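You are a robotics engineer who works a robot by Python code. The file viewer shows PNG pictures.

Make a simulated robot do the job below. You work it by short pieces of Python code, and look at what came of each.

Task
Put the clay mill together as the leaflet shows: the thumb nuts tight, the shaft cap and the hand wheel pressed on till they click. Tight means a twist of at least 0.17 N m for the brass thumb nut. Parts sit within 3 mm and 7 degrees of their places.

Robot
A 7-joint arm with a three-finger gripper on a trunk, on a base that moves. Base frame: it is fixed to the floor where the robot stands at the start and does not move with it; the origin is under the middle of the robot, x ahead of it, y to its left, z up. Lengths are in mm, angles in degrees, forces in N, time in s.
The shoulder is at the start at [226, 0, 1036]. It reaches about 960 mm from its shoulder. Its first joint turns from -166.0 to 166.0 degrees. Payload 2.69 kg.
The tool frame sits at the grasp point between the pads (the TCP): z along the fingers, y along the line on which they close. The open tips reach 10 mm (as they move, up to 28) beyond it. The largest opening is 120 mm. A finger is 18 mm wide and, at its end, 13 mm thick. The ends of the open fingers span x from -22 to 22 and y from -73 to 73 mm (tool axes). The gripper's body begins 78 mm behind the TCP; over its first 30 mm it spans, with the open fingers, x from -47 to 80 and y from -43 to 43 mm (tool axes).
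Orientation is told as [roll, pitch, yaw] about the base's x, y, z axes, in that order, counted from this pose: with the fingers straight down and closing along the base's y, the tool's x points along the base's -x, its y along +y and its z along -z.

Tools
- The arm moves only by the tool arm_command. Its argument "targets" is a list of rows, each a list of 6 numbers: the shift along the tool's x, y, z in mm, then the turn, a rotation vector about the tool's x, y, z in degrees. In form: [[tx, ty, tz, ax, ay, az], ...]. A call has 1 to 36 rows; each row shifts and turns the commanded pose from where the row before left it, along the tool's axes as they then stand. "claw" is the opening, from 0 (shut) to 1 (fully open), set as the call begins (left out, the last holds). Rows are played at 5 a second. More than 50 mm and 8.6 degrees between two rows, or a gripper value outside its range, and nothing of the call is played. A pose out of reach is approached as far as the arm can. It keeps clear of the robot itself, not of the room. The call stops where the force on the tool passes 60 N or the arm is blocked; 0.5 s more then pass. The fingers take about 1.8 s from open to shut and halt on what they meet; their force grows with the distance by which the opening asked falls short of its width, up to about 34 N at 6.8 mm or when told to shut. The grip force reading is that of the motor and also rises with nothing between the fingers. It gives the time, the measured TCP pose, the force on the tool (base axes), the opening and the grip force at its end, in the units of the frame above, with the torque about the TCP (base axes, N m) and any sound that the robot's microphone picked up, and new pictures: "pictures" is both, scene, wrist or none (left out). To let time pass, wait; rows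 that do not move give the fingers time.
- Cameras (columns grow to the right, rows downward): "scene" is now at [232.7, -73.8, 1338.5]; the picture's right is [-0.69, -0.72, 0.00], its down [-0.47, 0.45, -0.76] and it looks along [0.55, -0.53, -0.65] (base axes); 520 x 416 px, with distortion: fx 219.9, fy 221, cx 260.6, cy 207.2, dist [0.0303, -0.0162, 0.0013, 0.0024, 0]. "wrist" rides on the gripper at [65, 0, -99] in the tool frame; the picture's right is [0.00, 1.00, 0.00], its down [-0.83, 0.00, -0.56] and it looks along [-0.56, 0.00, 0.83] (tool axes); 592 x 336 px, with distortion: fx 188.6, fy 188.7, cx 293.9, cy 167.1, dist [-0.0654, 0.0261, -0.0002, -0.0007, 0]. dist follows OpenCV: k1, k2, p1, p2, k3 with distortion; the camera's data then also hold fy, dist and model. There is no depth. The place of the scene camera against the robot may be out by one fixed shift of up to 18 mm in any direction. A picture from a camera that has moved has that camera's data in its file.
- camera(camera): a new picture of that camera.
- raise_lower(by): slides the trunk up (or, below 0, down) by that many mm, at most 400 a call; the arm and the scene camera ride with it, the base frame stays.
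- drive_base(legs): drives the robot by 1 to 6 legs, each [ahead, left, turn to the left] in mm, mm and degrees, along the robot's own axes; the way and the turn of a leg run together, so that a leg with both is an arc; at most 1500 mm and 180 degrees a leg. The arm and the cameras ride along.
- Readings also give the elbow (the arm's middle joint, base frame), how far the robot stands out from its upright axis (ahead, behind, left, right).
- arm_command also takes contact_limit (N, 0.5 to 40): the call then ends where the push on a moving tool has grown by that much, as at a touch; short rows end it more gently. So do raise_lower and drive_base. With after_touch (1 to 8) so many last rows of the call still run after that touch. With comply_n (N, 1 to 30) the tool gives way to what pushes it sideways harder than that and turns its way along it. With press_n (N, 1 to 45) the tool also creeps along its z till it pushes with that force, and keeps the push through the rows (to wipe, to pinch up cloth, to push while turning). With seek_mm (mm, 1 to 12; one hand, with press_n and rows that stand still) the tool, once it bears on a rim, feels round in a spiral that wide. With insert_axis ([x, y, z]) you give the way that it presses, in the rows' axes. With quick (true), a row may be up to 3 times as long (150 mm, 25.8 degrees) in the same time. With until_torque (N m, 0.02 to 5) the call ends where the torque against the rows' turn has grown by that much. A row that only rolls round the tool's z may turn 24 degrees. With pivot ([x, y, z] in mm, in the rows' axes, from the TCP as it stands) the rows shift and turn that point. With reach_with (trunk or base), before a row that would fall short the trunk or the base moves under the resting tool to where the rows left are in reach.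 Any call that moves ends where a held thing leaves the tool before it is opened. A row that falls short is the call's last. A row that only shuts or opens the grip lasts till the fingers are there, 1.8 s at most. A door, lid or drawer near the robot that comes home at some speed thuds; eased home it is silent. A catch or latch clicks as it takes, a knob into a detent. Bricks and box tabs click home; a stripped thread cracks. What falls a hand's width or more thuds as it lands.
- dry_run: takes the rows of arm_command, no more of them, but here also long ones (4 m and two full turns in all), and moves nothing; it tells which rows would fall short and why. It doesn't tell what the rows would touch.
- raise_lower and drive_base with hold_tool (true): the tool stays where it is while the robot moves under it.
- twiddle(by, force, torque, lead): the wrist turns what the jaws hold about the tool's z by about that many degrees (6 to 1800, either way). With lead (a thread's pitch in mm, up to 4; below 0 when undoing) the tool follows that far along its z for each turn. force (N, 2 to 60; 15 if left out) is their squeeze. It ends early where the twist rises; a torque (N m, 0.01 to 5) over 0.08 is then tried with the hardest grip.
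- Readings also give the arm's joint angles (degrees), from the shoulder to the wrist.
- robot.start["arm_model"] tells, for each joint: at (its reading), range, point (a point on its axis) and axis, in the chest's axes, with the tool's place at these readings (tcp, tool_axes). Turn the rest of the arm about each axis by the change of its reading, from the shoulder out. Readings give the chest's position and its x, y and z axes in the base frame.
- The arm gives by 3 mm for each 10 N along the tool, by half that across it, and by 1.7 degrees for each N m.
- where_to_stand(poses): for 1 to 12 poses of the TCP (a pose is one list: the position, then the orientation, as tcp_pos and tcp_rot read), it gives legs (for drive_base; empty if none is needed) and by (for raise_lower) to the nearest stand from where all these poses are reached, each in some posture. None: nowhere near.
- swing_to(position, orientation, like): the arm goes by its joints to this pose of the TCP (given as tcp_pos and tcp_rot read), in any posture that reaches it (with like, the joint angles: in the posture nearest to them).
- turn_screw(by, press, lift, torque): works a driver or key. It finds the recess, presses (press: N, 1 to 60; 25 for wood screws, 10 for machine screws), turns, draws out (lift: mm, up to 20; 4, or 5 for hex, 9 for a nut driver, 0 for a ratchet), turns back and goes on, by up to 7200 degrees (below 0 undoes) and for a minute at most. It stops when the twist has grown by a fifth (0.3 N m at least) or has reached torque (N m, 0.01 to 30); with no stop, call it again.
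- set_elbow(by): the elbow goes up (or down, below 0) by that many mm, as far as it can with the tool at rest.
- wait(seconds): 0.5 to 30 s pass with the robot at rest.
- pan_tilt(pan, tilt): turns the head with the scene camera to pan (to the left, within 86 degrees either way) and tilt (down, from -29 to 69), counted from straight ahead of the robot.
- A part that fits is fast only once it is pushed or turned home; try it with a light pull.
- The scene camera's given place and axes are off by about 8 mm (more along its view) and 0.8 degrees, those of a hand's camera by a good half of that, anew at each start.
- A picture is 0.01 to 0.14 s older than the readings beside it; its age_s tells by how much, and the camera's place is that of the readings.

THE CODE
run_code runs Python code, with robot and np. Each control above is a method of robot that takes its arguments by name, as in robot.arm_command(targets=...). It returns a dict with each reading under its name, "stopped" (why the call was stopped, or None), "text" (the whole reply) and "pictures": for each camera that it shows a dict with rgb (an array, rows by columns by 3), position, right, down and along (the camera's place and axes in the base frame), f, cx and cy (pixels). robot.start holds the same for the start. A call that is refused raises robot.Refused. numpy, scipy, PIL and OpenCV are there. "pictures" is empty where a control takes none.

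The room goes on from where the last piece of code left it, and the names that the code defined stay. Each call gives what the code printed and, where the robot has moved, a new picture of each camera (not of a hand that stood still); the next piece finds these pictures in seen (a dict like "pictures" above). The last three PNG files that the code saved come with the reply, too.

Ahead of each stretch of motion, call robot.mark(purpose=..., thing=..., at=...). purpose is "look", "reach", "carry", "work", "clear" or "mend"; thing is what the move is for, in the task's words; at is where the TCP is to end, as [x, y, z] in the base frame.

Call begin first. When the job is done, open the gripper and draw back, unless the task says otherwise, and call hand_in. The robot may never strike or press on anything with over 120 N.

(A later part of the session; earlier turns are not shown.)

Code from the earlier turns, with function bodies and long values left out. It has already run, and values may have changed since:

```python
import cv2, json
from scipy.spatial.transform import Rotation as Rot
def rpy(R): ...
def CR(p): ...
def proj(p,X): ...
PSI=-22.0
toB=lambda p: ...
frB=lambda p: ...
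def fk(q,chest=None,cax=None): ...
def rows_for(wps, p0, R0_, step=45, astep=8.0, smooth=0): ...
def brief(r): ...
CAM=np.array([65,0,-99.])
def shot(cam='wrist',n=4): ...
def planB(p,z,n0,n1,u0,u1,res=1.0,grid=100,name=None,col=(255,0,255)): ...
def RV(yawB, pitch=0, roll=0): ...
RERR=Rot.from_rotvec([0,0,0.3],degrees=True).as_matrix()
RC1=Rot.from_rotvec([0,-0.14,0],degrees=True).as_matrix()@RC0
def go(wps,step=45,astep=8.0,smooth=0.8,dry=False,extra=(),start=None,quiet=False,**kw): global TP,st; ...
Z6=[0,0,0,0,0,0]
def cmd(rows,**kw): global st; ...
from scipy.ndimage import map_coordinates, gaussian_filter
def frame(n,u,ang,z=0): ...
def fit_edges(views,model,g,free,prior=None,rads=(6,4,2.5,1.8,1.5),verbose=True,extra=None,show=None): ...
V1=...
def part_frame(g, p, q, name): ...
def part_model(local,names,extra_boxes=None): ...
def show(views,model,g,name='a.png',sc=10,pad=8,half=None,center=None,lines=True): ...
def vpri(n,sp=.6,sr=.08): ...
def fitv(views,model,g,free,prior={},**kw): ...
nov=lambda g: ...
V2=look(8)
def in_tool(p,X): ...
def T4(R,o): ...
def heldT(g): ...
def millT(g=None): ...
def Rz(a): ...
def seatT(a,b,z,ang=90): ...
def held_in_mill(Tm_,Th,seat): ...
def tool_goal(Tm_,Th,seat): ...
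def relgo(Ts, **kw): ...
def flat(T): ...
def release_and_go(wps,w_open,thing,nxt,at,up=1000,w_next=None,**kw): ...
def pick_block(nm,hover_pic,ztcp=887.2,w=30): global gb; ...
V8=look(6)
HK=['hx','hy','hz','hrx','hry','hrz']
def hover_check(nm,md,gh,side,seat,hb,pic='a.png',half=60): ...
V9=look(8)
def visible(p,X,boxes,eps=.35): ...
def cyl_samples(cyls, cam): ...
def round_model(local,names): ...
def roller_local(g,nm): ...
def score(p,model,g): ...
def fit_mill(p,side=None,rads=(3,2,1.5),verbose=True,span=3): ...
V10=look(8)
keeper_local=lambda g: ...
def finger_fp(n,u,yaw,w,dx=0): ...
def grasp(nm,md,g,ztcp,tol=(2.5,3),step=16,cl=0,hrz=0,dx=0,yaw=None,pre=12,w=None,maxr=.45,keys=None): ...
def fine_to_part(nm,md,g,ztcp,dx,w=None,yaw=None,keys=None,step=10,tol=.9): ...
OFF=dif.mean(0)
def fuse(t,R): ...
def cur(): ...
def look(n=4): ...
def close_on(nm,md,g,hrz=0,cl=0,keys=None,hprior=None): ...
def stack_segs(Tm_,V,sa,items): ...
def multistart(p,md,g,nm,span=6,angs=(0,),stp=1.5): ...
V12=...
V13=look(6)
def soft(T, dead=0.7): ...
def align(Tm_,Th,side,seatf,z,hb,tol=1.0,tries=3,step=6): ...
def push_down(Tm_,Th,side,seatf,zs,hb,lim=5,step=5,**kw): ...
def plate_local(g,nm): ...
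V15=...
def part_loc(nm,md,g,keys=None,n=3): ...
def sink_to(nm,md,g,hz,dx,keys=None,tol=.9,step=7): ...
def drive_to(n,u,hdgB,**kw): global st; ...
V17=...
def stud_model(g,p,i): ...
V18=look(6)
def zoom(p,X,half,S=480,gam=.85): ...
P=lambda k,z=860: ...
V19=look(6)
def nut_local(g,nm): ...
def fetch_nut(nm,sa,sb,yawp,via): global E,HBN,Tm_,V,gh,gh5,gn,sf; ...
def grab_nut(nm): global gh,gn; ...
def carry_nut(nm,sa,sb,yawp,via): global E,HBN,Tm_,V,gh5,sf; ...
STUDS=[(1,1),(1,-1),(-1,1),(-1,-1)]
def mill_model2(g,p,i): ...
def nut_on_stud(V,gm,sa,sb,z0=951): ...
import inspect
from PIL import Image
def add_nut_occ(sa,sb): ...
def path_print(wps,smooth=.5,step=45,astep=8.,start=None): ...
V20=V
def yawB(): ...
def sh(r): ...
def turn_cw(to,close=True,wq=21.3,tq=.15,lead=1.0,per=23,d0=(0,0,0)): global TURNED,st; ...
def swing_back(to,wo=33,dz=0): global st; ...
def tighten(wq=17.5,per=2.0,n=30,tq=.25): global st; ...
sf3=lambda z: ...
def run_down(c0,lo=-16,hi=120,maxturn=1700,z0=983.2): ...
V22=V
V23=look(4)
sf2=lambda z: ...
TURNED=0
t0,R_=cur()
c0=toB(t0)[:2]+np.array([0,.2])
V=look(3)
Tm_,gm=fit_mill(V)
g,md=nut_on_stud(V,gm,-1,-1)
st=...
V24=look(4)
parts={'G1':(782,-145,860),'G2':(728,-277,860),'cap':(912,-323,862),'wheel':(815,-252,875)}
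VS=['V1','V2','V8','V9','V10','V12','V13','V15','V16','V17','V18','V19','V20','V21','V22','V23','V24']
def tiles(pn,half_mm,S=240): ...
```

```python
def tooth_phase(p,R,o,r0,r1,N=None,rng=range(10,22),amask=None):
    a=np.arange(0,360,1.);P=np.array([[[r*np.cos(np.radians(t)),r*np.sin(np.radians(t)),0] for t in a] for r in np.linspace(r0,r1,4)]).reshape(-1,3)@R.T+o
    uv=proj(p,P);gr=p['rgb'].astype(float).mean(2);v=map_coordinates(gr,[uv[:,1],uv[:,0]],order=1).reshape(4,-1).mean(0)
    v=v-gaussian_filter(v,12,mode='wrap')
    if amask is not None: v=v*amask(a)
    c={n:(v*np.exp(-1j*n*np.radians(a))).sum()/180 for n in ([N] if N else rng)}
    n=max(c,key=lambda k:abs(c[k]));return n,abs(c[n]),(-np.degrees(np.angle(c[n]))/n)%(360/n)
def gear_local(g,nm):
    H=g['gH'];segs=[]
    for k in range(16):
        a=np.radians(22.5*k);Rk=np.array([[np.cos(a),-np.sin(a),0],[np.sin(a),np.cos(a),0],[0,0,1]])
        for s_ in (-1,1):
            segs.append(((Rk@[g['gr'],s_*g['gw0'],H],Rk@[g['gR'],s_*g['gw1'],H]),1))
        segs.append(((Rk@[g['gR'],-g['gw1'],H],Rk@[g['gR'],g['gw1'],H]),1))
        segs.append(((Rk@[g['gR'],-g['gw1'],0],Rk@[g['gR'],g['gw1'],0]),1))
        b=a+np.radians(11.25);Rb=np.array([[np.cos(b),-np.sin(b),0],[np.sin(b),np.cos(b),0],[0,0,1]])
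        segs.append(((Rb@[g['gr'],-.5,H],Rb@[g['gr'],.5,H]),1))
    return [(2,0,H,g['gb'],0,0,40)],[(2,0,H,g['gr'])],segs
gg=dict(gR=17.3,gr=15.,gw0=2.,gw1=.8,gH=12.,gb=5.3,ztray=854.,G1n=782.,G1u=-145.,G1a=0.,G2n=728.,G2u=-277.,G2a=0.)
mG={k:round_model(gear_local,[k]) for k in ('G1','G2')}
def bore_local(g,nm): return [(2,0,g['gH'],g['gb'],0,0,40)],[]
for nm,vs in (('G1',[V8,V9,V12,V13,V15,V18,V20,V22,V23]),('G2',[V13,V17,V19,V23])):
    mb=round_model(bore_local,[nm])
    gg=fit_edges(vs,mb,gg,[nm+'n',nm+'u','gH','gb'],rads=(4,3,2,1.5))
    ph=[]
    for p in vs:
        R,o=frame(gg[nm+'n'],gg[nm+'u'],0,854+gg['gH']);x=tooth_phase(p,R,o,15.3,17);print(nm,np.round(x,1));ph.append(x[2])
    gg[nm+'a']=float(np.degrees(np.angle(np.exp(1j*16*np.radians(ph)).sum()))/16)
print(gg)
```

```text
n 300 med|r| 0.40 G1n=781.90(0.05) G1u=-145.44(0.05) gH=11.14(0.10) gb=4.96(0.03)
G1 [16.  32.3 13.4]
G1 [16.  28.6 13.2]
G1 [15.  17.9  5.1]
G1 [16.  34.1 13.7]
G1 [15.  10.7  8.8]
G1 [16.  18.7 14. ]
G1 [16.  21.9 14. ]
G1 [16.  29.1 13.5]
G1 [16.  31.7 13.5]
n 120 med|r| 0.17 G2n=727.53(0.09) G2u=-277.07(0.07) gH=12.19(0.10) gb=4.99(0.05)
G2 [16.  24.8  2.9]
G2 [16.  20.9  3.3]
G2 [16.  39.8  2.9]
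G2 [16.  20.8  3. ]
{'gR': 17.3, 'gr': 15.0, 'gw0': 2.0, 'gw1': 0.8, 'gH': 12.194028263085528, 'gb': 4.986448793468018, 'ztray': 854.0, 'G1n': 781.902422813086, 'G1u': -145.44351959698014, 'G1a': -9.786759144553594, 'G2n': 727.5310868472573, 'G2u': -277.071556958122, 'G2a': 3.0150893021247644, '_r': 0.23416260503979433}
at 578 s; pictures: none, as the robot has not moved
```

```python
def fit_multi(vs,md,g,keys,rads=(2.5,2,1.5,1.2),prior=None,sig=.8):
    pr={f'v{i}_{k}':(0,sig) for i in range(len(vs)) for k in range(3)};g=dict(g,**{k:0. for k in pr})
    if prior: pr.update(prior)
    return fit_edges(vs,md,g,keys+[k for k in pr if k[0]=='v'],prior=pr,rads=rads)
def strip(g): return {k:v for k,v in g.items() if not(k[0]=='v' and k[1].isdigit())}
gg['G1a']=13.5;gg['gH']=12.
vs=[V8,V9,V12,V13,V15,V18,V20,V22,V23]
g1=fit_multi(vs,round_model(bore_local,['G1']),gg,['G1n','G1u','gb'],rads=(3,2,1.5))
g1=fit_edges(vs,mG['G1'],g1,['G1n','G1u','G1a','gH','gb','gR','gr','gw0','gw1']+[k for k in g1 if k[0]=='v'],prior={k:(0,.8) for k in g1 if k[0]=='v'},rads=(1.5,1.2))
a=np.vstack([show([V8,V13,V22],mG['G1'],dict(strip(g1),**{f'v{i}_{k}':g1[f'v{j}_{k}'] for i,j in enumerate((0,3,7)) for k in range(3)}),None,half=30)])
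gg=strip(g1)
vs=[V13,V17,V19,V23];g2=fit_multi(vs,mG['G2'],gg,['G2n','G2u','G2a'],rads=(1.5,1.2))
b=show(vs[:3],mG['G2'],g2,None,half=24);gg=strip(g2)
Image.fromarray(np.vstack([a,b])).save('a.png')
def cap_local(g,nm): return [(2,0,g['cH']-.6,g['cR'],8,40,50)],[(2,0,g['cH']-.6,g['cR'])]
mC=round_model(cap_local,['C']);gc=dict(cR=8.6,cH=14.,ztray=854.,Cn=912.,Cu=-323.,Ca=0.)
vs=[V1,V2,V8,V19,V10,V24];gc_=fit_multi(vs,mC,gc,['Cn','Cu','cR','cH'],rads=(3,2,1.5,1.2));show(vs[:4],mC,gc_,'b.png',half=20);gc=strip(gc_)
```

```text
n 360 med|r| 0.11 G1n=781.97(0.28) G1u=-145.84(0.29) gb=5.02(0.02)
n 966 med|r| 0.12 G1n=781.94(0.28) G1u=-145.76(0.28) G1a=13.53(0.13) gH=11.78(0.23) gb=5.03(0.03) gR=16.56(0.05) gr=14.99(0.05) gw0=2.09(13.42) gw1=0.89(13.42)
n 334 med|r| 0.17 G2n=727.66(0.50) G2u=-277.19(0.52) G2a=2.87(0.25)
n 424 med|r| 0.12 Cn=912.28(0.35) Cu=-322.96(0.34) cR=8.76(0.04) cH=14.29(0.21)
at 578 s; pictures: a.png, b.png
```

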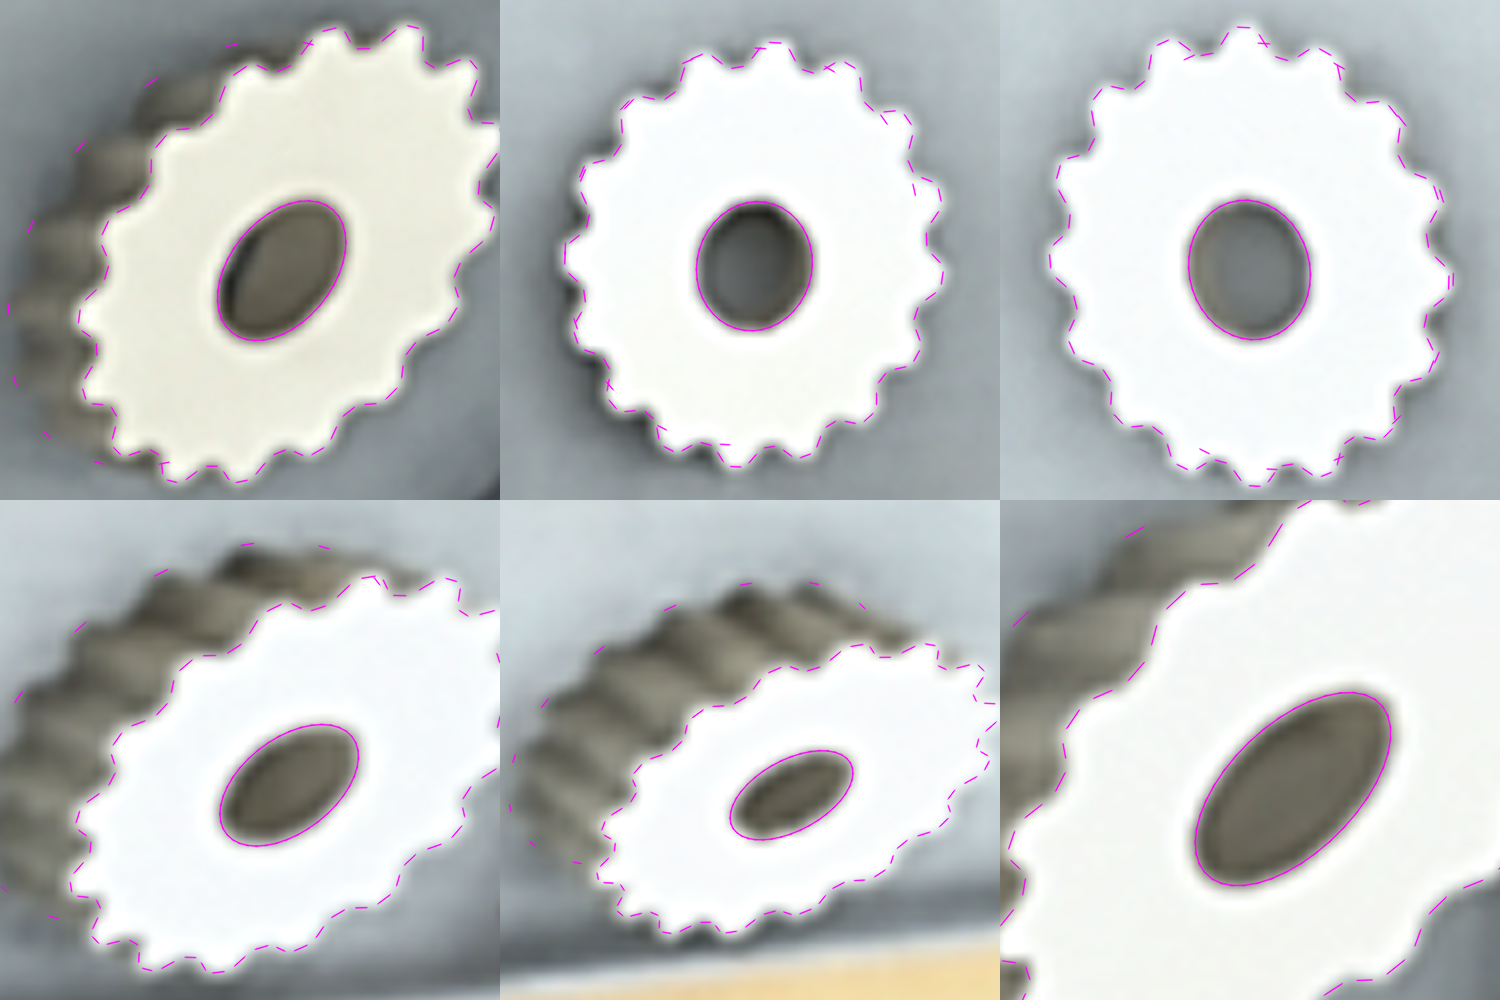

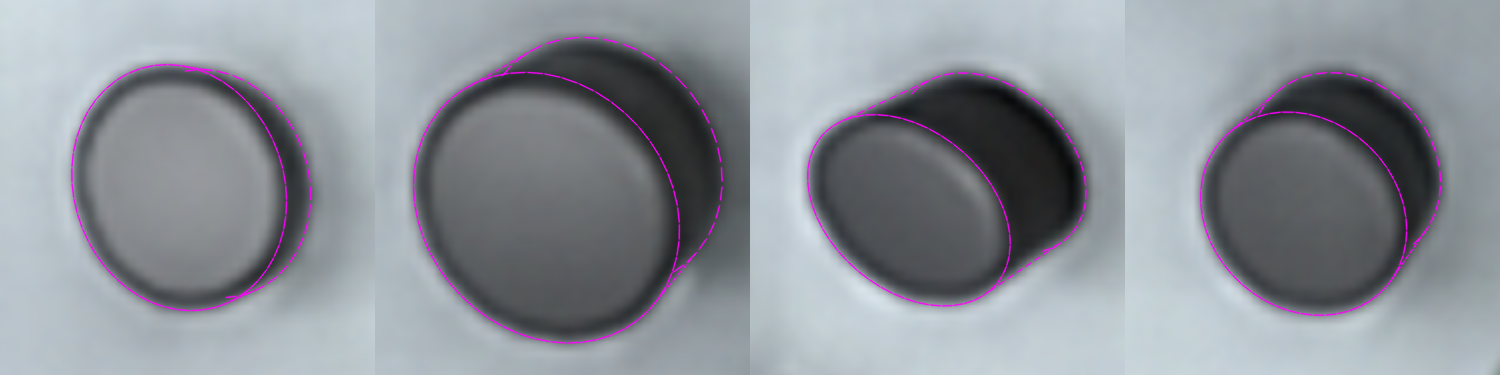

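```python
for z in (880,884,888):
    R,o=frame(815,-252,0,z);print(z,np.round(tooth_phase(V22,R,o,26.5,29,rng=range(8,18)),1))
def wheel_local(g,nm):
    N=12;segs=[]
    th=np.linspace(0,2*np.pi,N*8+1);rr=g['wR']-g['wd']*np.abs(np.sin(N*th/2))**1.3
    for z in (g['wz1'],g['wz0']):
        P=np.c_[rr*np.cos(th),rr*np.sin(th),np.full_like(th,z)]
        segs+=[((P[k],P[k+1]),1) for k in range(len(th)-1)]
    return [(2,g['wz1'],g['wH'],g['wr'],0,0,60),(2,0,g['wz0'],g['wh'],8,30,0)],[(2,g['wz0'],g['wz1'],g['wR']-g['wd']+.2),(2,g['wz1'],g['wH'],g['wr']),(2,0,g['wz0'],g['wh'])],segs
mW=round_model(wheel_local,['W'])
gw=dict(wR=29.5,wd=2.5,wz0=19.,wz1=30.,wH=32.,wr=23.,wh=8.5,ztray=854.,Wn=815.,Wu=-252.,Wa=0.)
ims=[planB(p,884,770,860,-297,-207,res=.25,grid=20) for p in (V22,V10,V17,V8)]
Image.fromarray(np.hstack(ims)).save('a.png')
```

```text
880 [ 8.  13.8 13.8]
884 [11.  12.5 32.3]
888 [11.  12.4 32. ]
at 578 s; pictures: a.png
```

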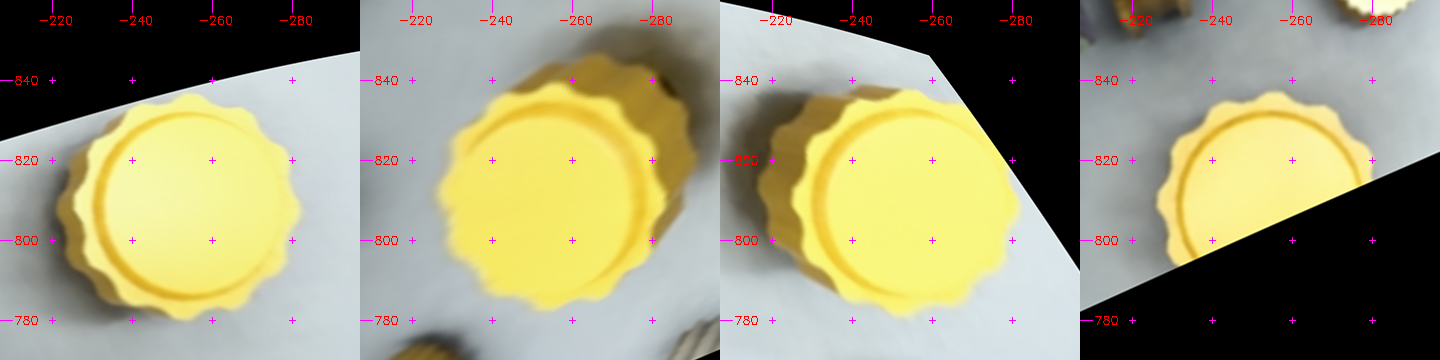

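```python
gw.update(Wn=808.7,Wu=-254.,Wa=-1.,wR=28.5,wd=2.3,wz1=30.,wz0=18.,wH=31.5,wr=22.3)
vs=[V22,V10,V17,V8,V19,V23,V15,V24]
gw_=fit_multi(vs,mW,gw,['Wn','Wu','Wa','wR','wd','wz0','wz1','wH','wr','wh'],rads=(3,2,1.5,1.2),prior=dict(wh=1.))
sub=lambda g,idx:dict(strip(g),**{f'v{i}_{k}':g[f'v{j}_{k}'] for i,j in enumerate(idx) for k in range(3)})
a=show([V22,V10,V17],mW,sub(gw_,(0,1,2)),None,pad=6);b=show([V8,V15,V24],mW,sub(gw_,(3,6,7)),None,pad=6)
Image.fromarray(np.vstack([a,b])).save('a.png');gw=strip(gw_)
```

```text
n 1139 med|r| 0.12 Wn=809.13(0.30) Wu=-254.47(0.30) Wa=-2.28(0.11) wR=28.89(0.06) wd=2.30(0.05) wz0=18.47(0.22) wz1=28.86(0.21) wH=30.81(0.21) wr=21.88(0.05) wh=8.57(0.22)
at 578 s; pictures: a.png
```

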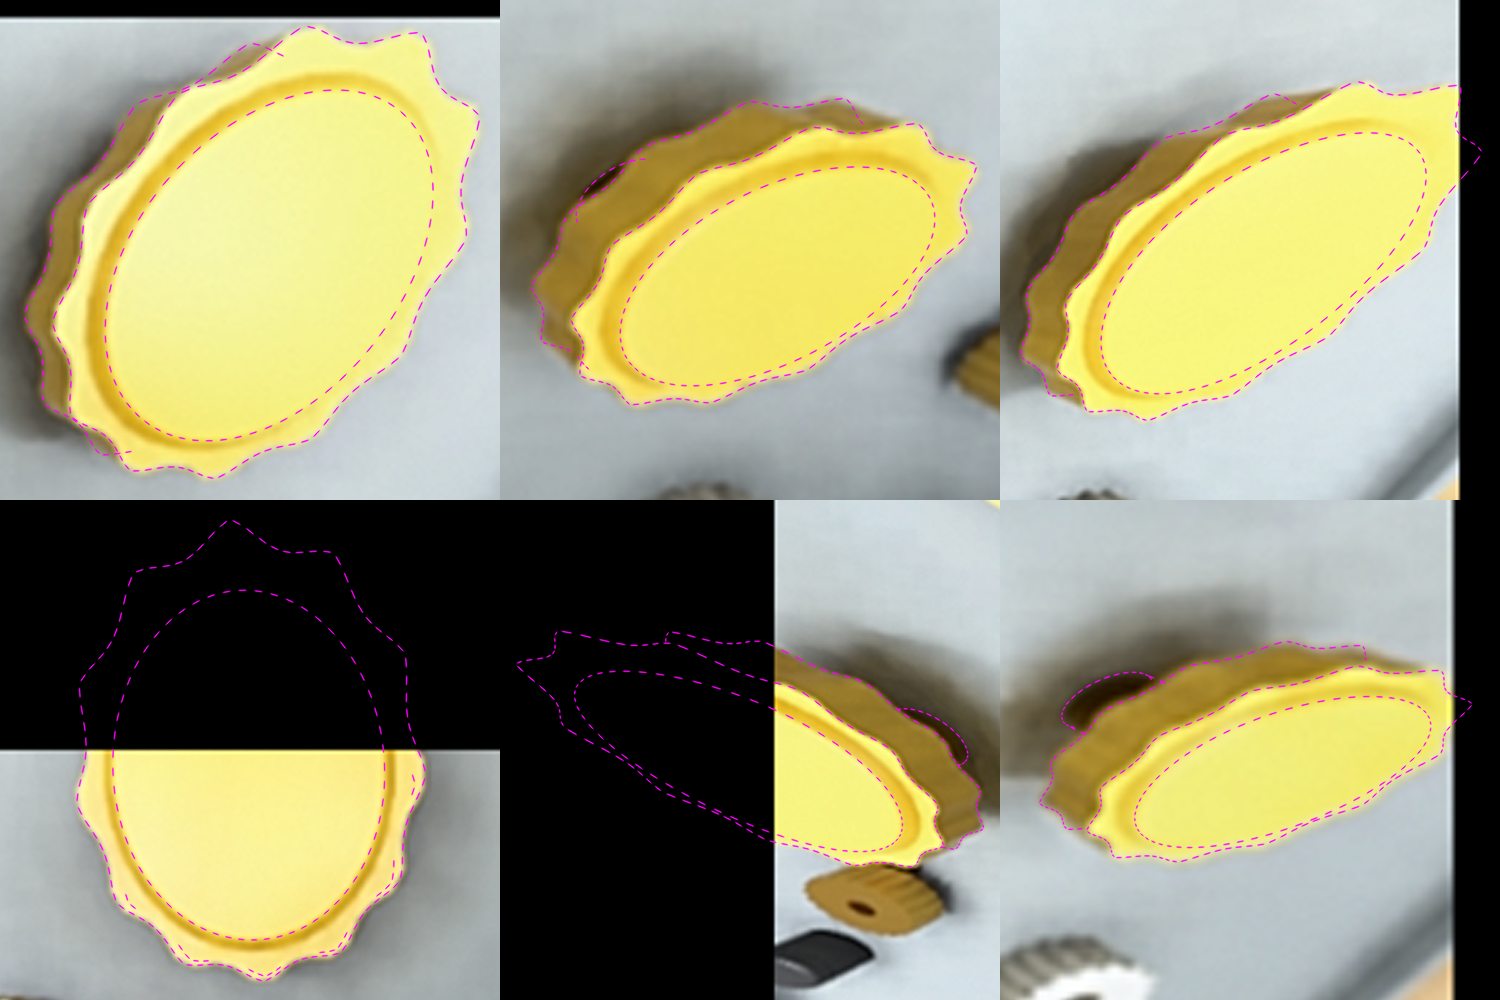

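```python
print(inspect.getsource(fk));print(robot.start['arm_model'])
S=shot('scene',6)
tcp,Rt,pts=fk(st['joint angles'],np.array(st['chest position']),st['chest axes']);print(toB(pts));print(np.round(proj(S,pts)))
Image.fromarray(S['rgb']).crop((200,50,360,210)).resize((1120,1120),Image.BICUBIC).save('a.png')
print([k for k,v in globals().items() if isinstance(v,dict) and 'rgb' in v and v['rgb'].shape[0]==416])
```

```text
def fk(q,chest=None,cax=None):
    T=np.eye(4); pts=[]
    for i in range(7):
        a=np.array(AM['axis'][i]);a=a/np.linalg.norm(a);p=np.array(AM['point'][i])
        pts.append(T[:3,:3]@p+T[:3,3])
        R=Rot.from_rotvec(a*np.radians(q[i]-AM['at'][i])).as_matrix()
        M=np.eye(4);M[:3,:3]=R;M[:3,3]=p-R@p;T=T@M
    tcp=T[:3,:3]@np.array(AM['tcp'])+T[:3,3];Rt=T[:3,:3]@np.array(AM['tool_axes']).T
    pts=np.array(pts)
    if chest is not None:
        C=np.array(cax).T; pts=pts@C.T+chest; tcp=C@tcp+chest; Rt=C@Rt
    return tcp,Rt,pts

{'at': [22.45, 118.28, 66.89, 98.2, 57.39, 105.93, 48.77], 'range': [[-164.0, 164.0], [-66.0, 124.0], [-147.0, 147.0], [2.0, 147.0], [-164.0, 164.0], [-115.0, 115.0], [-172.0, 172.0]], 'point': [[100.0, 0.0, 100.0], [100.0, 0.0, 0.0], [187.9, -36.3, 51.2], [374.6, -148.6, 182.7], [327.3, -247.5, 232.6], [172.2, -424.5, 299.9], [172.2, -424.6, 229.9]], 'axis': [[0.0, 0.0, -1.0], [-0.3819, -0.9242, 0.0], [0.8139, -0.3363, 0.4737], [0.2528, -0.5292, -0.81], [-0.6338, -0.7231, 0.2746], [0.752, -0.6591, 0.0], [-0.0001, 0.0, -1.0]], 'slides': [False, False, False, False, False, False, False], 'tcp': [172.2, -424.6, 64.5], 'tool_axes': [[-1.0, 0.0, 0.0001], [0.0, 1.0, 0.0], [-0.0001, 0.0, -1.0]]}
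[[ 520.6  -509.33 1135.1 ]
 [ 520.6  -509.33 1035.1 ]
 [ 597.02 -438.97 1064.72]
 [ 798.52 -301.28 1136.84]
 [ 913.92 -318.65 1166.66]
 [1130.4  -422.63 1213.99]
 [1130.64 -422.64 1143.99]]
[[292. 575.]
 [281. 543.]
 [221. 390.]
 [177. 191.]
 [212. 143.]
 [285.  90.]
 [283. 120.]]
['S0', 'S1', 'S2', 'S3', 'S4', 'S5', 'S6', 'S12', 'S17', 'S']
at 578 s; pictures: a.png
```

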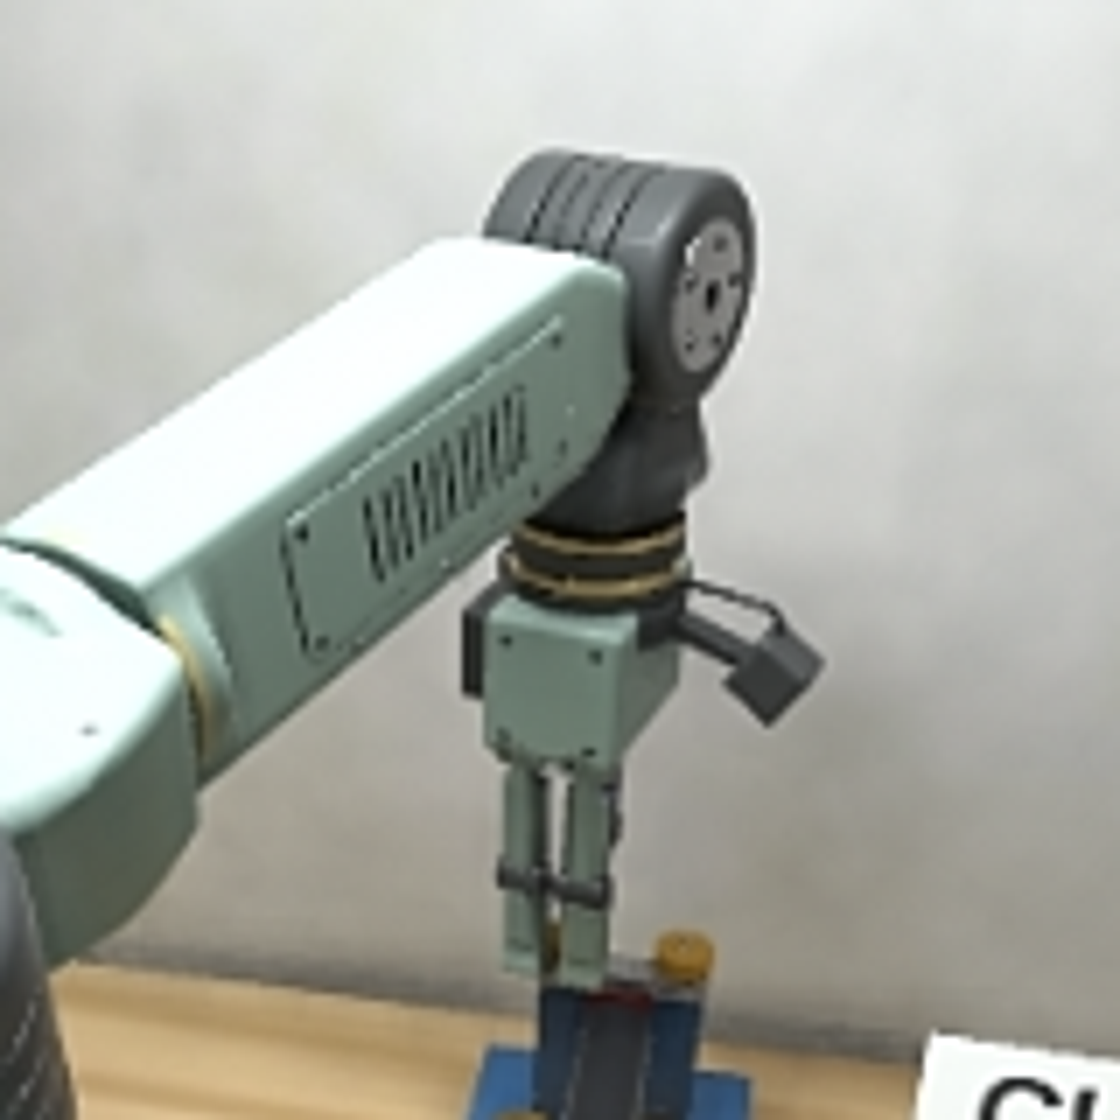

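```python
t0,R_=cur()
RG=RV(171,-8)
def tcp_for(Rt,origin,hz,hx=0): return np.array(origin)-Rt@np.array([hx,0,hz])
oG1=frB([gg['G1n'],gg['G1u'],854.])
pG=tcp_for(RG,oG1,33.5,0.9);print(toB(pG))
pH=pG+frB([190,0,0])+[0,0,62]
wps=[(frB([1050,-285,1015.]),RV(110)),(pH,RG)]
assert go([(np.array([t0[0],t0[1],1022.]),R_)]+wps,dry=True,smooth=.45)
path_print([(np.array([t0[0],t0[1],1022.]),R_)]+wps,.45)
print(st['robot x, y, heading'])
```

```text
[ 785.66 -146.35  887.3 ]
13 rows every row is in reach
[1127.06 -416.4  1018.85] [-0.15  0.12 55.67]
[1109.4  -386.28 1020.16] [-0.11  0.1  63.48]
[1090.46 -353.99 1018.51] [-0.07  0.07 71.3 ]
[1071.52 -321.69 1016.87] [-0.03  0.04 79.12]
[1053.16 -290.3  1014.81] [-0.    0.01 86.93]
[1041.84 -269.77 1007.78] [ 0.42 -0.82 94.69]
[1032.38 -252.14  999.43] [  0.78  -1.82 102.42]
[1022.93 -234.51  991.07] [  1.01  -2.86 110.16]
[1013.48 -216.87  982.72] [  1.09  -3.93 117.9 ]
[1004.02 -199.24  974.36] [  1.03  -4.99 125.65]
[ 994.57 -181.61  966.01] [  0.83  -6.04 133.41]
[ 985.12 -163.98  957.65] [  0.48  -7.05 141.19]
[ 975.66 -146.35  949.3 ] [  0.  -8. 149.]
[81.0, -583.6, -22.1]
at 578 s; pictures: scene, wrist
```

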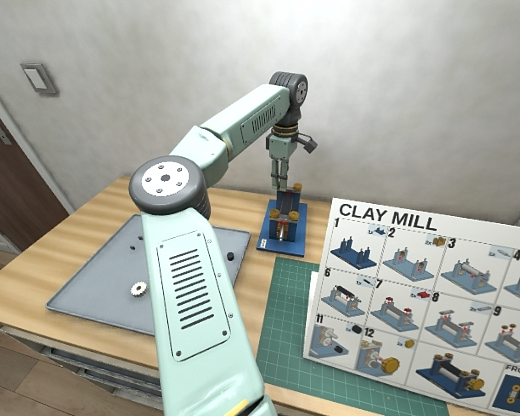

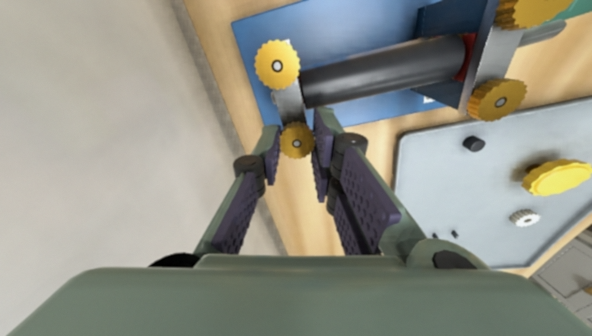

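```python
release_and_go(wps,36,"thumb nut","white gear",[float(x) for x in pG],up=1015,w_next=43)
st=robot.drive_base(legs=[[-190,0,0]]);brief(st)
print(toB(st['robot x, y, heading'][:2]+[0]),st['robot x, y, heading'][2]-PSI)
V=look(4);V25=V
gg=multistart(V,mG['G1'],gg,'G1',span=9)
print(gg['G1n'],gg['G1u'],gg['G1a'],gg['_r'],in_tool(V,frB([gg['G1n'],gg['G1u'],854])),rpy(V['R']))
a=show([V],mG['G1'],gg,'a.png',half=45)
```

```text
t 581.5 B [ 977.81 -142.59  950.  ] rot [-0.3, -7.9, 148.4] F [-0.4, -0.2, 0.7] T [0.01, -0.01, 0.0] w 42.8 g 0.0 stop None
   q [-72.9, 108.1, 91.7, 71.2, 74.1, 102.0, 11.3] elbowB [ 652.44 -190.68 1145.3 ] chestz 1035.1 {"joints allow a turn about the tool's z of": [160.0, -190.0]}
   camTCP B [ 978.78 -141.65  950.34] err [3.12 4.69 1.04] rot err [ 0.16 -0.2  -0.68]
t 587.1 B [ 849.7  -141.82  951.  ] rot [-0.4, -7.9, 148.4] F [0.4, 0.1, -0.3] T [0.01, -0.02, 0.0] w 42.8 g 0.3 stop stopped in leg 1: the robot was blocked (the scanner: something stands in the base's way); the commanded pose is now the measured one
   q [-72.9, 108.1, 91.7, 71.2, 74.2, 102.0, 11.4] elbowB [ 522.3  -190.52 1146.2 ] chestz 1035.3 {'stops so far': 1, 'stopped in leg 1': "the robot was blocked (the scanner: something stands in the base's way); the commanded pose is now the measured one"}
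[ 164.15 -511.99    0.  ] 0.0
G1 score 86 781.74 -145.02 13.64
781.7422406097501 -145.01606096945562 13.636595094169511 0.31188717510145336 [-52.76  15.69 105.21] [ -0.28  -7.93 148.39]
at 587 s; pictures: scene, wrist, a.png
```

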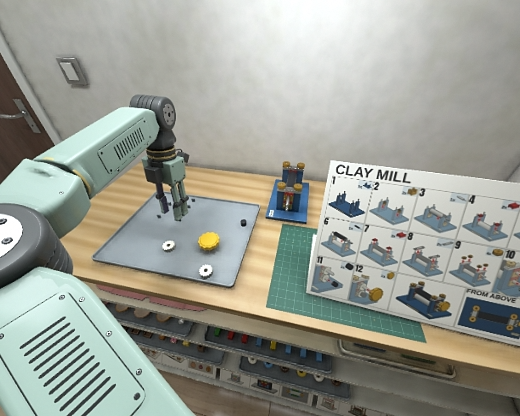

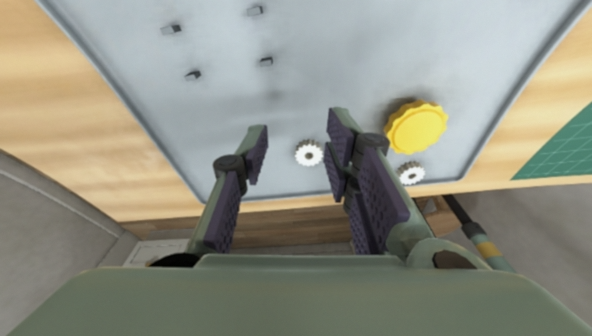

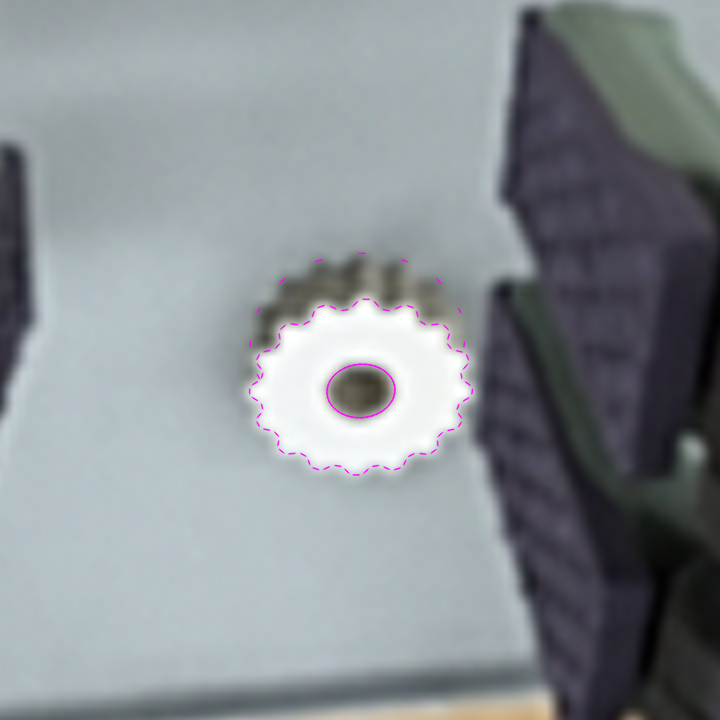

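```python
ZL,ZU=891.0,923.3
def shaftT(a,z,roll=0): return T4(np.array([[0,0,1.],[0,-1,0],[1,0,0]])@Rz(roll),[a,0,z])
def held_tilt(tilt,hx,hz): return dict(hx=hx,hy=0,hz=hz,hrx=0,hry=-tilt,hrz=0)
Th_=heldT(held_tilt(8,.9,33.5));print(Th_.round(2))
Tg=millT()@shaftT(150,ZL)@np.linalg.inv(Th_);print(toB(Tg[:3,3]),toB(Tg[:3,2]),toB(Tg[:3,0]))
```

```text
[[ 0.99  0.   -0.14  0.9 ]
 [ 0.   -1.    0.    0.  ]
 [-0.14  0.   -0.99 33.5 ]
 [ 0.    0.    0.    1.  ]]
[ 881.8  -448.82  894.77] [ 0.99  0.01 -0.14] [0.14 0.   0.99]
at 587 s; pictures: none, as the robot has not moved
```

```python
oG1=frB([gg['G1n'],gg['G1u'],854.]);pG=tcp_for(RG,oG1,33.5,0.9)
def pose_of(T): return T[:3,3],T[:3,:3]
wps=[(pG,RG),(pG+[0,0,70],RG),(frB([850,-380,985.]),RV(178,45)),pose_of(millT()@shaftT(150,ZL+25)@np.linalg.inv(Th_)),pose_of(Tg),pose_of(millT()@shaftT(75,ZL)@np.linalg.inv(Th_))]
print(go(wps,dry=True,smooth=.4))
```

```text
17 rows would fall short: row 14, 16 (row 14: joint 4 at its end (1 is at the shoulder); short by 10.0 mm and 4.0 degrees; another posture of the arm reaches the last pose; with reach_with the robot looks for a place from which the rows are in reach)
False
at 587 s; pictures: scene, wrist
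```

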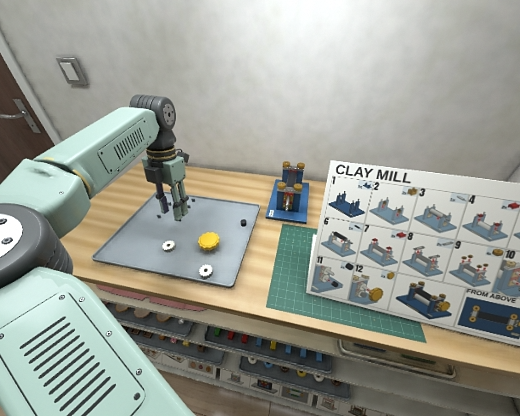

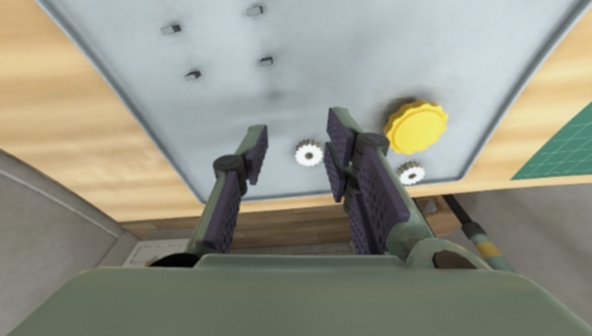

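```python
q=list(st['joint angles'])
for q4 in (135,140,143,145,147):
    q[3]=q4;_,_,pts=fk(q);print(q4,np.linalg.norm(pts[5]-pts[1]))
_,_,pts=fk(st['joint angles'],np.array(st['chest position']),st['chest axes']);SH=pts[1];print(toB(SH))
def wrist_print(wps,smooth=.4,step=45,astep=8.,start=None):
    p_,Rr=start or cur();T=T4(Rr,p_)
    for i,x in enumerate(rows_for(wps,p_,Rr,step,astep,smooth)):
        T=T@T4(Rot.from_rotvec(x[3:],degrees=True).as_matrix(),x[:3]);w=T[:3,3]-235.4*T[:3,2];print(i+1,toB(T[:3,3]).round(),'wrist',toB(w).round(),round(np.linalg.norm(w-SH)))
wrist_print(wps)
```

```text
135 340.67933581953565
140 312.51682981100464
143 295.3302980945311
145 283.75943041883494
147 272.1021269066479
[ 390.41 -508.62 1035.3 ]
1 [472. 346. -49.] wrist [504. 339. 184.] 1207
2 [485. 326. -11.] wrist [517. 320. 222.] 1168
3 [498. 306.  26.] wrist [530. 300. 259.] 1129
4 [510. 287.  64.] wrist [542. 280. 297.] 1091
5 [523. 267. 101.] wrist [555. 261. 334.] 1054
6 [535. 247. 139.] wrist [567. 241. 372.] 1017
7 [548. 227. 176.] wrist [580. 221. 409.] 980
8 [560. 208. 214.] wrist [592. 202. 447.] 944
9 [573. 188. 251.] wrist [605. 182. 484.] 909
10 [585. 168. 289.] wrist [617. 163. 522.] 875
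11 [598. 149. 326.] wrist [630. 143. 559.] 842
12 [610. 129. 364.] wrist [643. 123. 597.] 809
13 [623. 109. 401.] wrist [655. 104. 635.] 778
14 [636.  90. 439.] wrist [668.  84. 672.] 748
15 [648.  70. 476.] wrist [680.  64. 710.] 720
16 [661.  50. 514.] wrist [693.  45. 747.] 693
17 [673.  31. 551.] wrist [705.  25. 785.] 668
18 [686.  11. 589.] wrist [718.   5. 822.] 646
19 [698.  -9. 627.] wrist [731. -14. 860.] 625
20 [711. -28. 664.] wrist [743. -34. 897.] 607
21 [723. -48. 702.] wrist [756. -54. 935.] 592
22 [736. -68. 739.] wrist [768. -73. 972.] 580
23 [748. -88. 777.] wrist [ 781.  -93. 1010.] 571
24 [ 761. -107.  814.] wrist [ 793. -112. 1047.] 565
25 [ 774. -127.  852.] wrist [ 806. -132. 1085.] 563
26 [ 785. -144.  891.] wrist [ 817. -149. 1124.] 565
27 [ 785. -146.  935.] wrist [ 818. -151. 1168.] 573
28 [ 791. -165.  960.] wrist [ 805. -168. 1195.] 560
29 [ 800. -200.  964.] wrist [ 783. -200. 1198.] 525
30 [ 810. -234.  968.] wrist [ 761. -232. 1198.] 490
31 [ 819. -269.  972.] wrist [ 740. -264. 1193.] 455
32 [ 829. -303.  976.] wrist [ 720. -298. 1185.] 419
33 [ 838. -337.  980.] wrist [ 702. -331. 1172.] 384
34 [ 848. -371.  984.] wrist [ 687. -366. 1155.] 350
35 [ 855. -391.  974.] wrist [ 672. -386. 1123.] 319
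36 [ 862. -406.  961.] wrist [ 660. -402. 1082.] 294
37 [ 869. -420.  947.] wrist [ 652. -418. 1040.] 277
38 [ 875. -435.  933.] wrist [ 649. -435.  996.] 271
39 [ 881. -448.  915.] wrist [ 648. -449.  948.] 279
40 [ 913. -449.  895.] wrist [ 680. -450.  928.] 314
41 [ 957. -448.  895.] wrist [ 724. -450.  928.] 355
at 587 s; pictures: none, as the robot has not moved
```

```python
import types
SHOULDER=np.array(SH)
for p in (V25,V24,V22):
    raw=p['raw'];Rr=RERR.T@CR(raw)@RC1.T;tc=2*p['t']-(np.array(p['r']['tcp_pos'])+OFF);s_=raw['position']-Rr@CAM-tc;print(s_)
SH=s_
def wrist_print(wps,smooth=.4,step=45,astep=8.,start=None):
    p_,Rr=start or cur();T=T4(Rr,p_)
    for i,x in enumerate(rows_for(wps,p_,Rr,step,astep,smooth)):
        T=T@T4(Rot.from_rotvec(x[3:],degrees=True).as_matrix(),x[:3]);w=T[:3,3]-235.4*T[:3,2];print(i+1,toB(T[:3,3]).round(),'wrist',toB(w).round(),round(np.linalg.norm(w-SHOULDER)))
print(toB(cur()[0]),toB(V25['t']))
# names that helpers rely on, so that I leave them alone
used=set()
for k,v in list(globals().items()):
    if isinstance(v,types.FunctionType):
        stack=[v.__code__]
        while stack:
            c=stack.pop();used|=set(c.co_names);stack+=[x for x in c.co_consts if isinstance(x,types.CodeType)]
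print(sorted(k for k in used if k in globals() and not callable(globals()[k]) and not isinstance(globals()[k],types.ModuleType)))
```

```text
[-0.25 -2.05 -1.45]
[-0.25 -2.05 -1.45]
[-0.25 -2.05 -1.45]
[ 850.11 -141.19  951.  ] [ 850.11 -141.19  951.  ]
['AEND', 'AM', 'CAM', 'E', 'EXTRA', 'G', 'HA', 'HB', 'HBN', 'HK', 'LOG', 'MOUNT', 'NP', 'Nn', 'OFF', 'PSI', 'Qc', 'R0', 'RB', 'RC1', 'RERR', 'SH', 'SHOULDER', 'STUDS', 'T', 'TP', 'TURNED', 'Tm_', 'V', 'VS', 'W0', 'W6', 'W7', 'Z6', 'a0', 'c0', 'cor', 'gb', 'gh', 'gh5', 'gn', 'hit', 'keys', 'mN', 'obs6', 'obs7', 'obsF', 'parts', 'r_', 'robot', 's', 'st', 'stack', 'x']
at 587 s; pictures: none, as the robot has not moved
```

```python
robot.mark(purpose="reach",thing="white gear",at=[float(v) for v in pG])
go([(pG+[0,0,24],RG)],contact_limit=None) if False else go([(pG+[0,0,24],RG)])
gg,loc,V=part_loc('G1',mG['G1'],multistart(look(3),mG['G1'],gg,'G1',span=3))
print(gg['G1n'],gg['G1u'],gg['G1a'],rpy(V['R']))
a=show([V],mG['G1'],gg,'a.png',half=45)
```

```text
t 588.1 B [ 784.35 -145.58  909.1 ] rot [0.2, -7.8, 148.8] F [0.2, -0.2, -0.2] T [0.02, -0.01, -0.02] w 42.8 g 0.0 stop None
   q [-84.9, 106.3, 91.1, 88.1, 74.5, 97.2, 6.6] elbowB [ 454.42 -167.46 1133.9 ] chestz 1035.3 {"joints allow a turn about the tool's z of": [160.0, -100.0], 'stops so far': 1}
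   camTCP B [ 785.75 -144.84  909.32] err [ 0.28  0.77 -1.98] rot err [-0.22 -0.15 -0.21]
G1 score 94 781.91 -144.72 13.58
part in tool [ 3.69  0.39 55.33] fit 0.17
781.9078039154834 -144.7140807009473 13.567686508215914 [  0.11  -7.76 148.78]
at 588 s; pictures: scene, wrist, a.png
```

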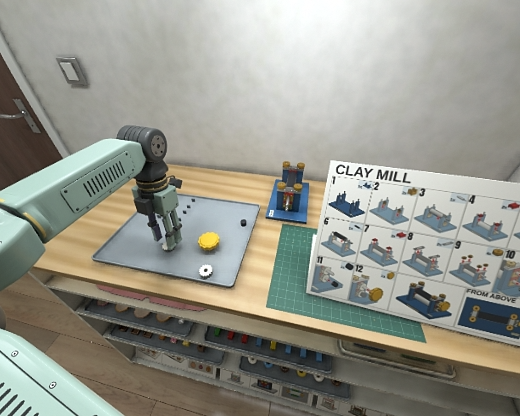

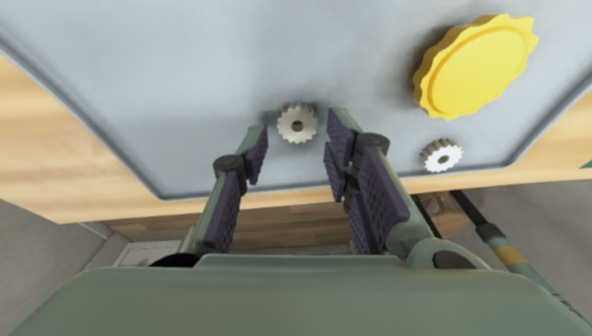

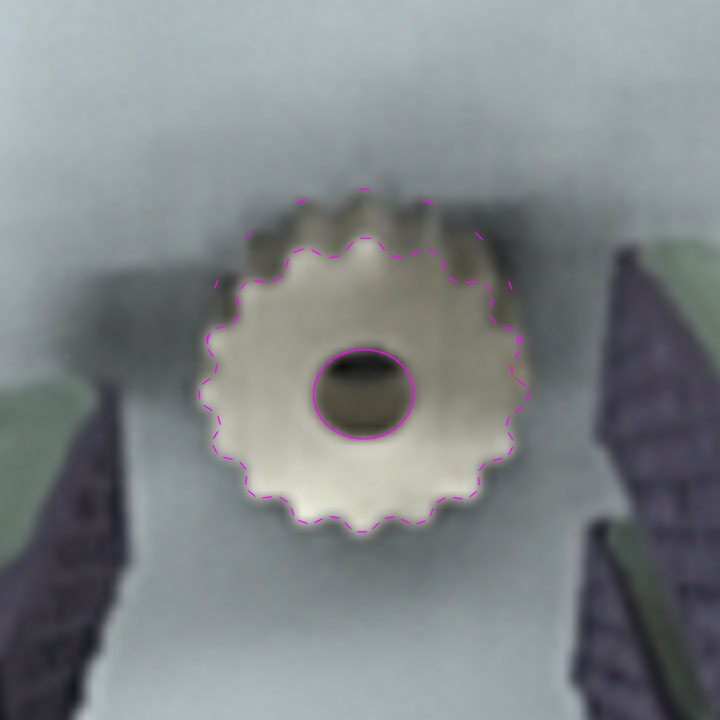

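```python
gg,loc,V=sink_to('G1',mG['G1'],gg,33.5,-1.2,step=8,tol=1.3)
assert abs(loc[0]-1.2)<2 and abs(loc[1])<3 and gg['_r']<.45 and not st['stopped']
def close_part(nm,md,g,keys=None,hprior=None,cl=0):
    Va=look(3);g3=fit_edges([Va],md,g,keys or [nm+'n',nm+'u',nm+'a'],rads=(3,2,1.5),verbose=False)
    Tp=np.linalg.inv(T4(Va['R'],Va['t']))@T4(*frame(g3[nm+'n'],g3[nm+'u'],g3[nm+'a'],g3['ztray']))
    e=Rot.from_matrix(np.diag([1.,-1,-1])@Tp[:3,:3]).as_euler('xyz',degrees=True);print('before',Tp[:3,3],e)
    cmd([Z6,Z6],claw=cl)
    Vb=look(5);Vb['held']=nm
    g_=dict(g,hx=Tp[0,3],hy=0,hz=Tp[2,3],hrx=e[0],hry=e[1],hrz=e[2])
    return fit_edges([Vb],md,g_,HK,prior=hprior or dict(hz=.5,hrx=1.5,hry=2.,hrz=3.),rads=(3,2,1.5,1.2)),Vb
gg['G1a']=13.57+157.5   # name the tooth that points along the tool's x
gh,Vb=close_part('G1',mG['G1'],gg)
a=show([Vb],mG['G1'],gh,'a.png',half=45)
```

```text
part in tool [ 3.69  0.38 55.33] fit 0.18
t 589.5 B [ 784.28 -146.47  888.9 ] rot [0.2, -7.9, 148.6] F [0.2, -0.3, 0.2] T [0.0, 0.0, -0.01] w 42.8 g 0.1 stop None
   q [-85.1, 104.9, 92.4, 89.1, 75.7, 95.7, 6.1] elbowB [ 455.06 -165.05 1126.4 ] chestz 1035.3 {"joints allow a turn about the tool's z of": [160.0, -120.0], 'stops so far': 1}
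part in tool [ 2.08 -0.07 36.07] fit 0.19
t 590.0 B [ 784.33 -146.88  887.6 ] rot [0.1, -7.9, 148.6] F [0.4, -0.1, 0.1] T [-0.03, 0.01, 0.02] w 42.8 g 0.1 stop None
   q [-85.1, 104.7, 92.7, 89.2, 75.9, 95.5, 6.0] elbowB [ 455.67 -167.07 1123.8 ] chestz 1035.3 {"joints allow a turn about the tool's z of": [160.0, -130.0], 'stops so far': 1}
part in tool [ 1.34  0.08 33.52] fit 0.22
before [ 1.34  0.09 33.52] [  -0.03    7.81 -179.57]
t 591.3 B [ 784.28 -147.01  887.7 ] rot [0.1, -7.9, 148.6] F [-0.6, 0.0, 0.5] T [0.0, 0.01, 0.0] w 29.0 g 33.9 stop None
   q [-85.1, 104.7, 92.6, 89.2, 75.9, 95.5, 6.0] elbowB [ 455.67 -167.07 1123.8 ] chestz 1035.3 {'mean force': [-0.03, 0.16, 0.07], "joints allow a turn about the tool's z of": [160.0, -130.0], 'stops so far': 1}
n 84 med|r| 0.13 hx=1.35(0.30) hy=-0.29(0.19) hz=33.42(0.45) hrx=-0.30(0.96) hry=7.22(0.74) hrz=-179.71(0.60)
at 591 s; pictures: scene, wrist, a.png
```

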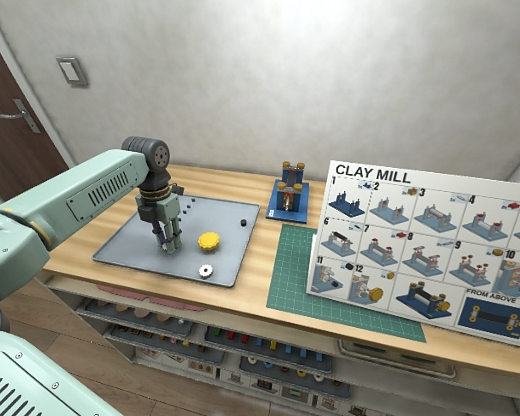

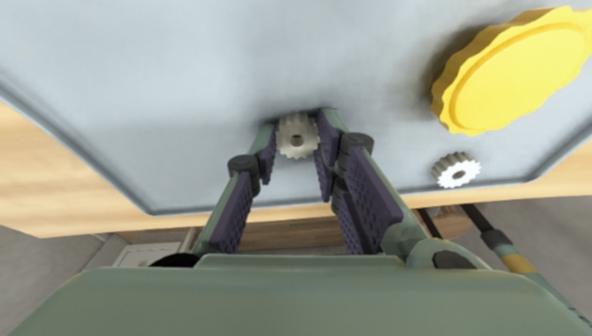

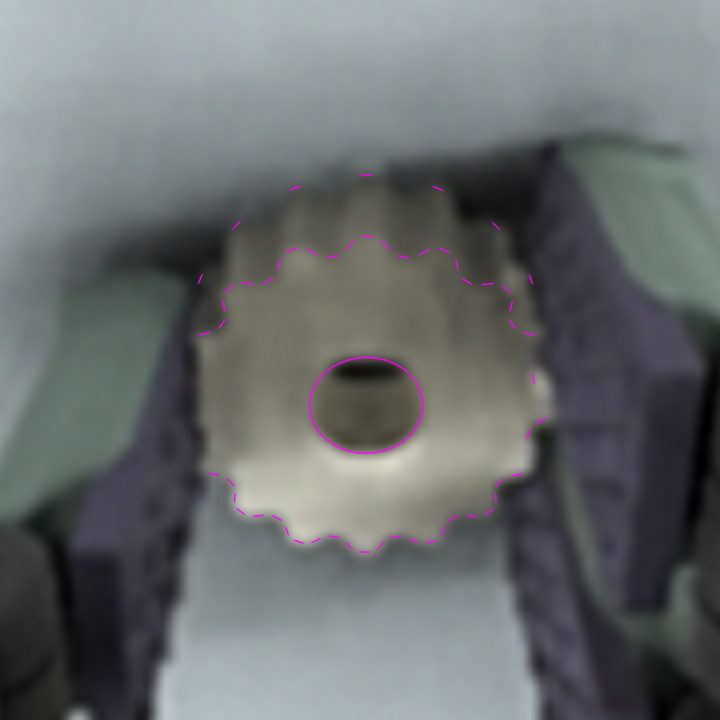

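```python
gh.update(hrz=gh['hrz']+180,hry=-gh['hry'],hrx=-gh['hrx'])
Th=heldT(gh);print(Th.round(2))
t0,R_=cur()
pS=(millT()@shaftT(75.5,ZL)@np.linalg.inv(Th))[:3,3]
robot.mark(purpose="carry",thing="white gear",at=[float(v) for v in pS])
go([(t0+[0,0,30],R_),(t0+frB([15,-10,85]),R_)],smooth=.3)
st=robot.drive_base(legs=[[6,-130,0]]);brief(st)
print(toB(st['robot x, y, heading'][:2]+[0]),st['robot x, y, heading'][2]-PSI)
_,_,pts_=fk(st['joint angles'],np.array(st['chest position']),st['chest axes']);SHOULDER=pts_[1];print(toB(SHOULDER))
V=look(5);V['held']='G1';gh=fit_edges([V],mG['G1'],gh,HK,prior=dict(hz=.5,hrx=1.5,hry=2.,hrz=3.),rads=(2,1.5,1.2))
a=show([V],mG['G1'],gh,'a.png',half=45)
```

```text
[[ 0.99 -0.01 -0.13  1.35]
 [-0.   -1.    0.01 -0.29]
 [-0.13 -0.01 -0.99 33.42]
 [ 0.    0.    0.    1.  ]]
t 592.3 B [ 798.54 -157.21  974.5 ] rot [0.2, -7.9, 148.6] F [-0.6, -0.1, 0.1] T [-0.02, 0.01, -0.03] w 29.0 g 33.8 stop None
   q [-81.9, 110.9, 87.7, 83.0, 70.3, 102.5, 7.3] elbowB [ 469.16 -182.86 1166.9 ] chestz 1035.3 {"joints allow a turn about the tool's z of": [160.0, -40.0], 'stops so far': 1}
   camTCP B [ 799.4  -156.34  974.73] err [-0.33 -0.35  2.24] rot err [-0.07  0.03 -0.07]
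t 594.8 B [ 799.32 -167.14  972.6 ] rot [0.1, -7.9, 148.6] F [-0.5, -0.3, -1.3] T [0.03, -0.02, 0.02] w 29.0 g 33.7 stop stopped in leg 1: the robot was blocked (the scanner: something stands in the base's way); the commanded pose is now the measured one
   q [-81.9, 110.9, 87.7, 83.0, 70.4, 102.5, 7.3] elbowB [ 470.45 -190.32 1163.4 ] chestz 1035.5 {'stops so far': 2, 'stopped in leg 1': "the robot was blocked (the scanner: something stands in the base's way); the commanded pose is now the measured one"}
[ 161.23 -522.66    0.  ] 0.1999999999999993
[ 390.74 -519.59 1035.5 ]
n 84 med|r| 0.11 hx=1.45(0.30) hy=-0.32(0.19) hz=33.61(0.44) hrx=0.63(0.93) hry=-8.60(0.76) hrz=-0.36(0.67)
at 595 s; pictures: scene, wrist, a.png
```

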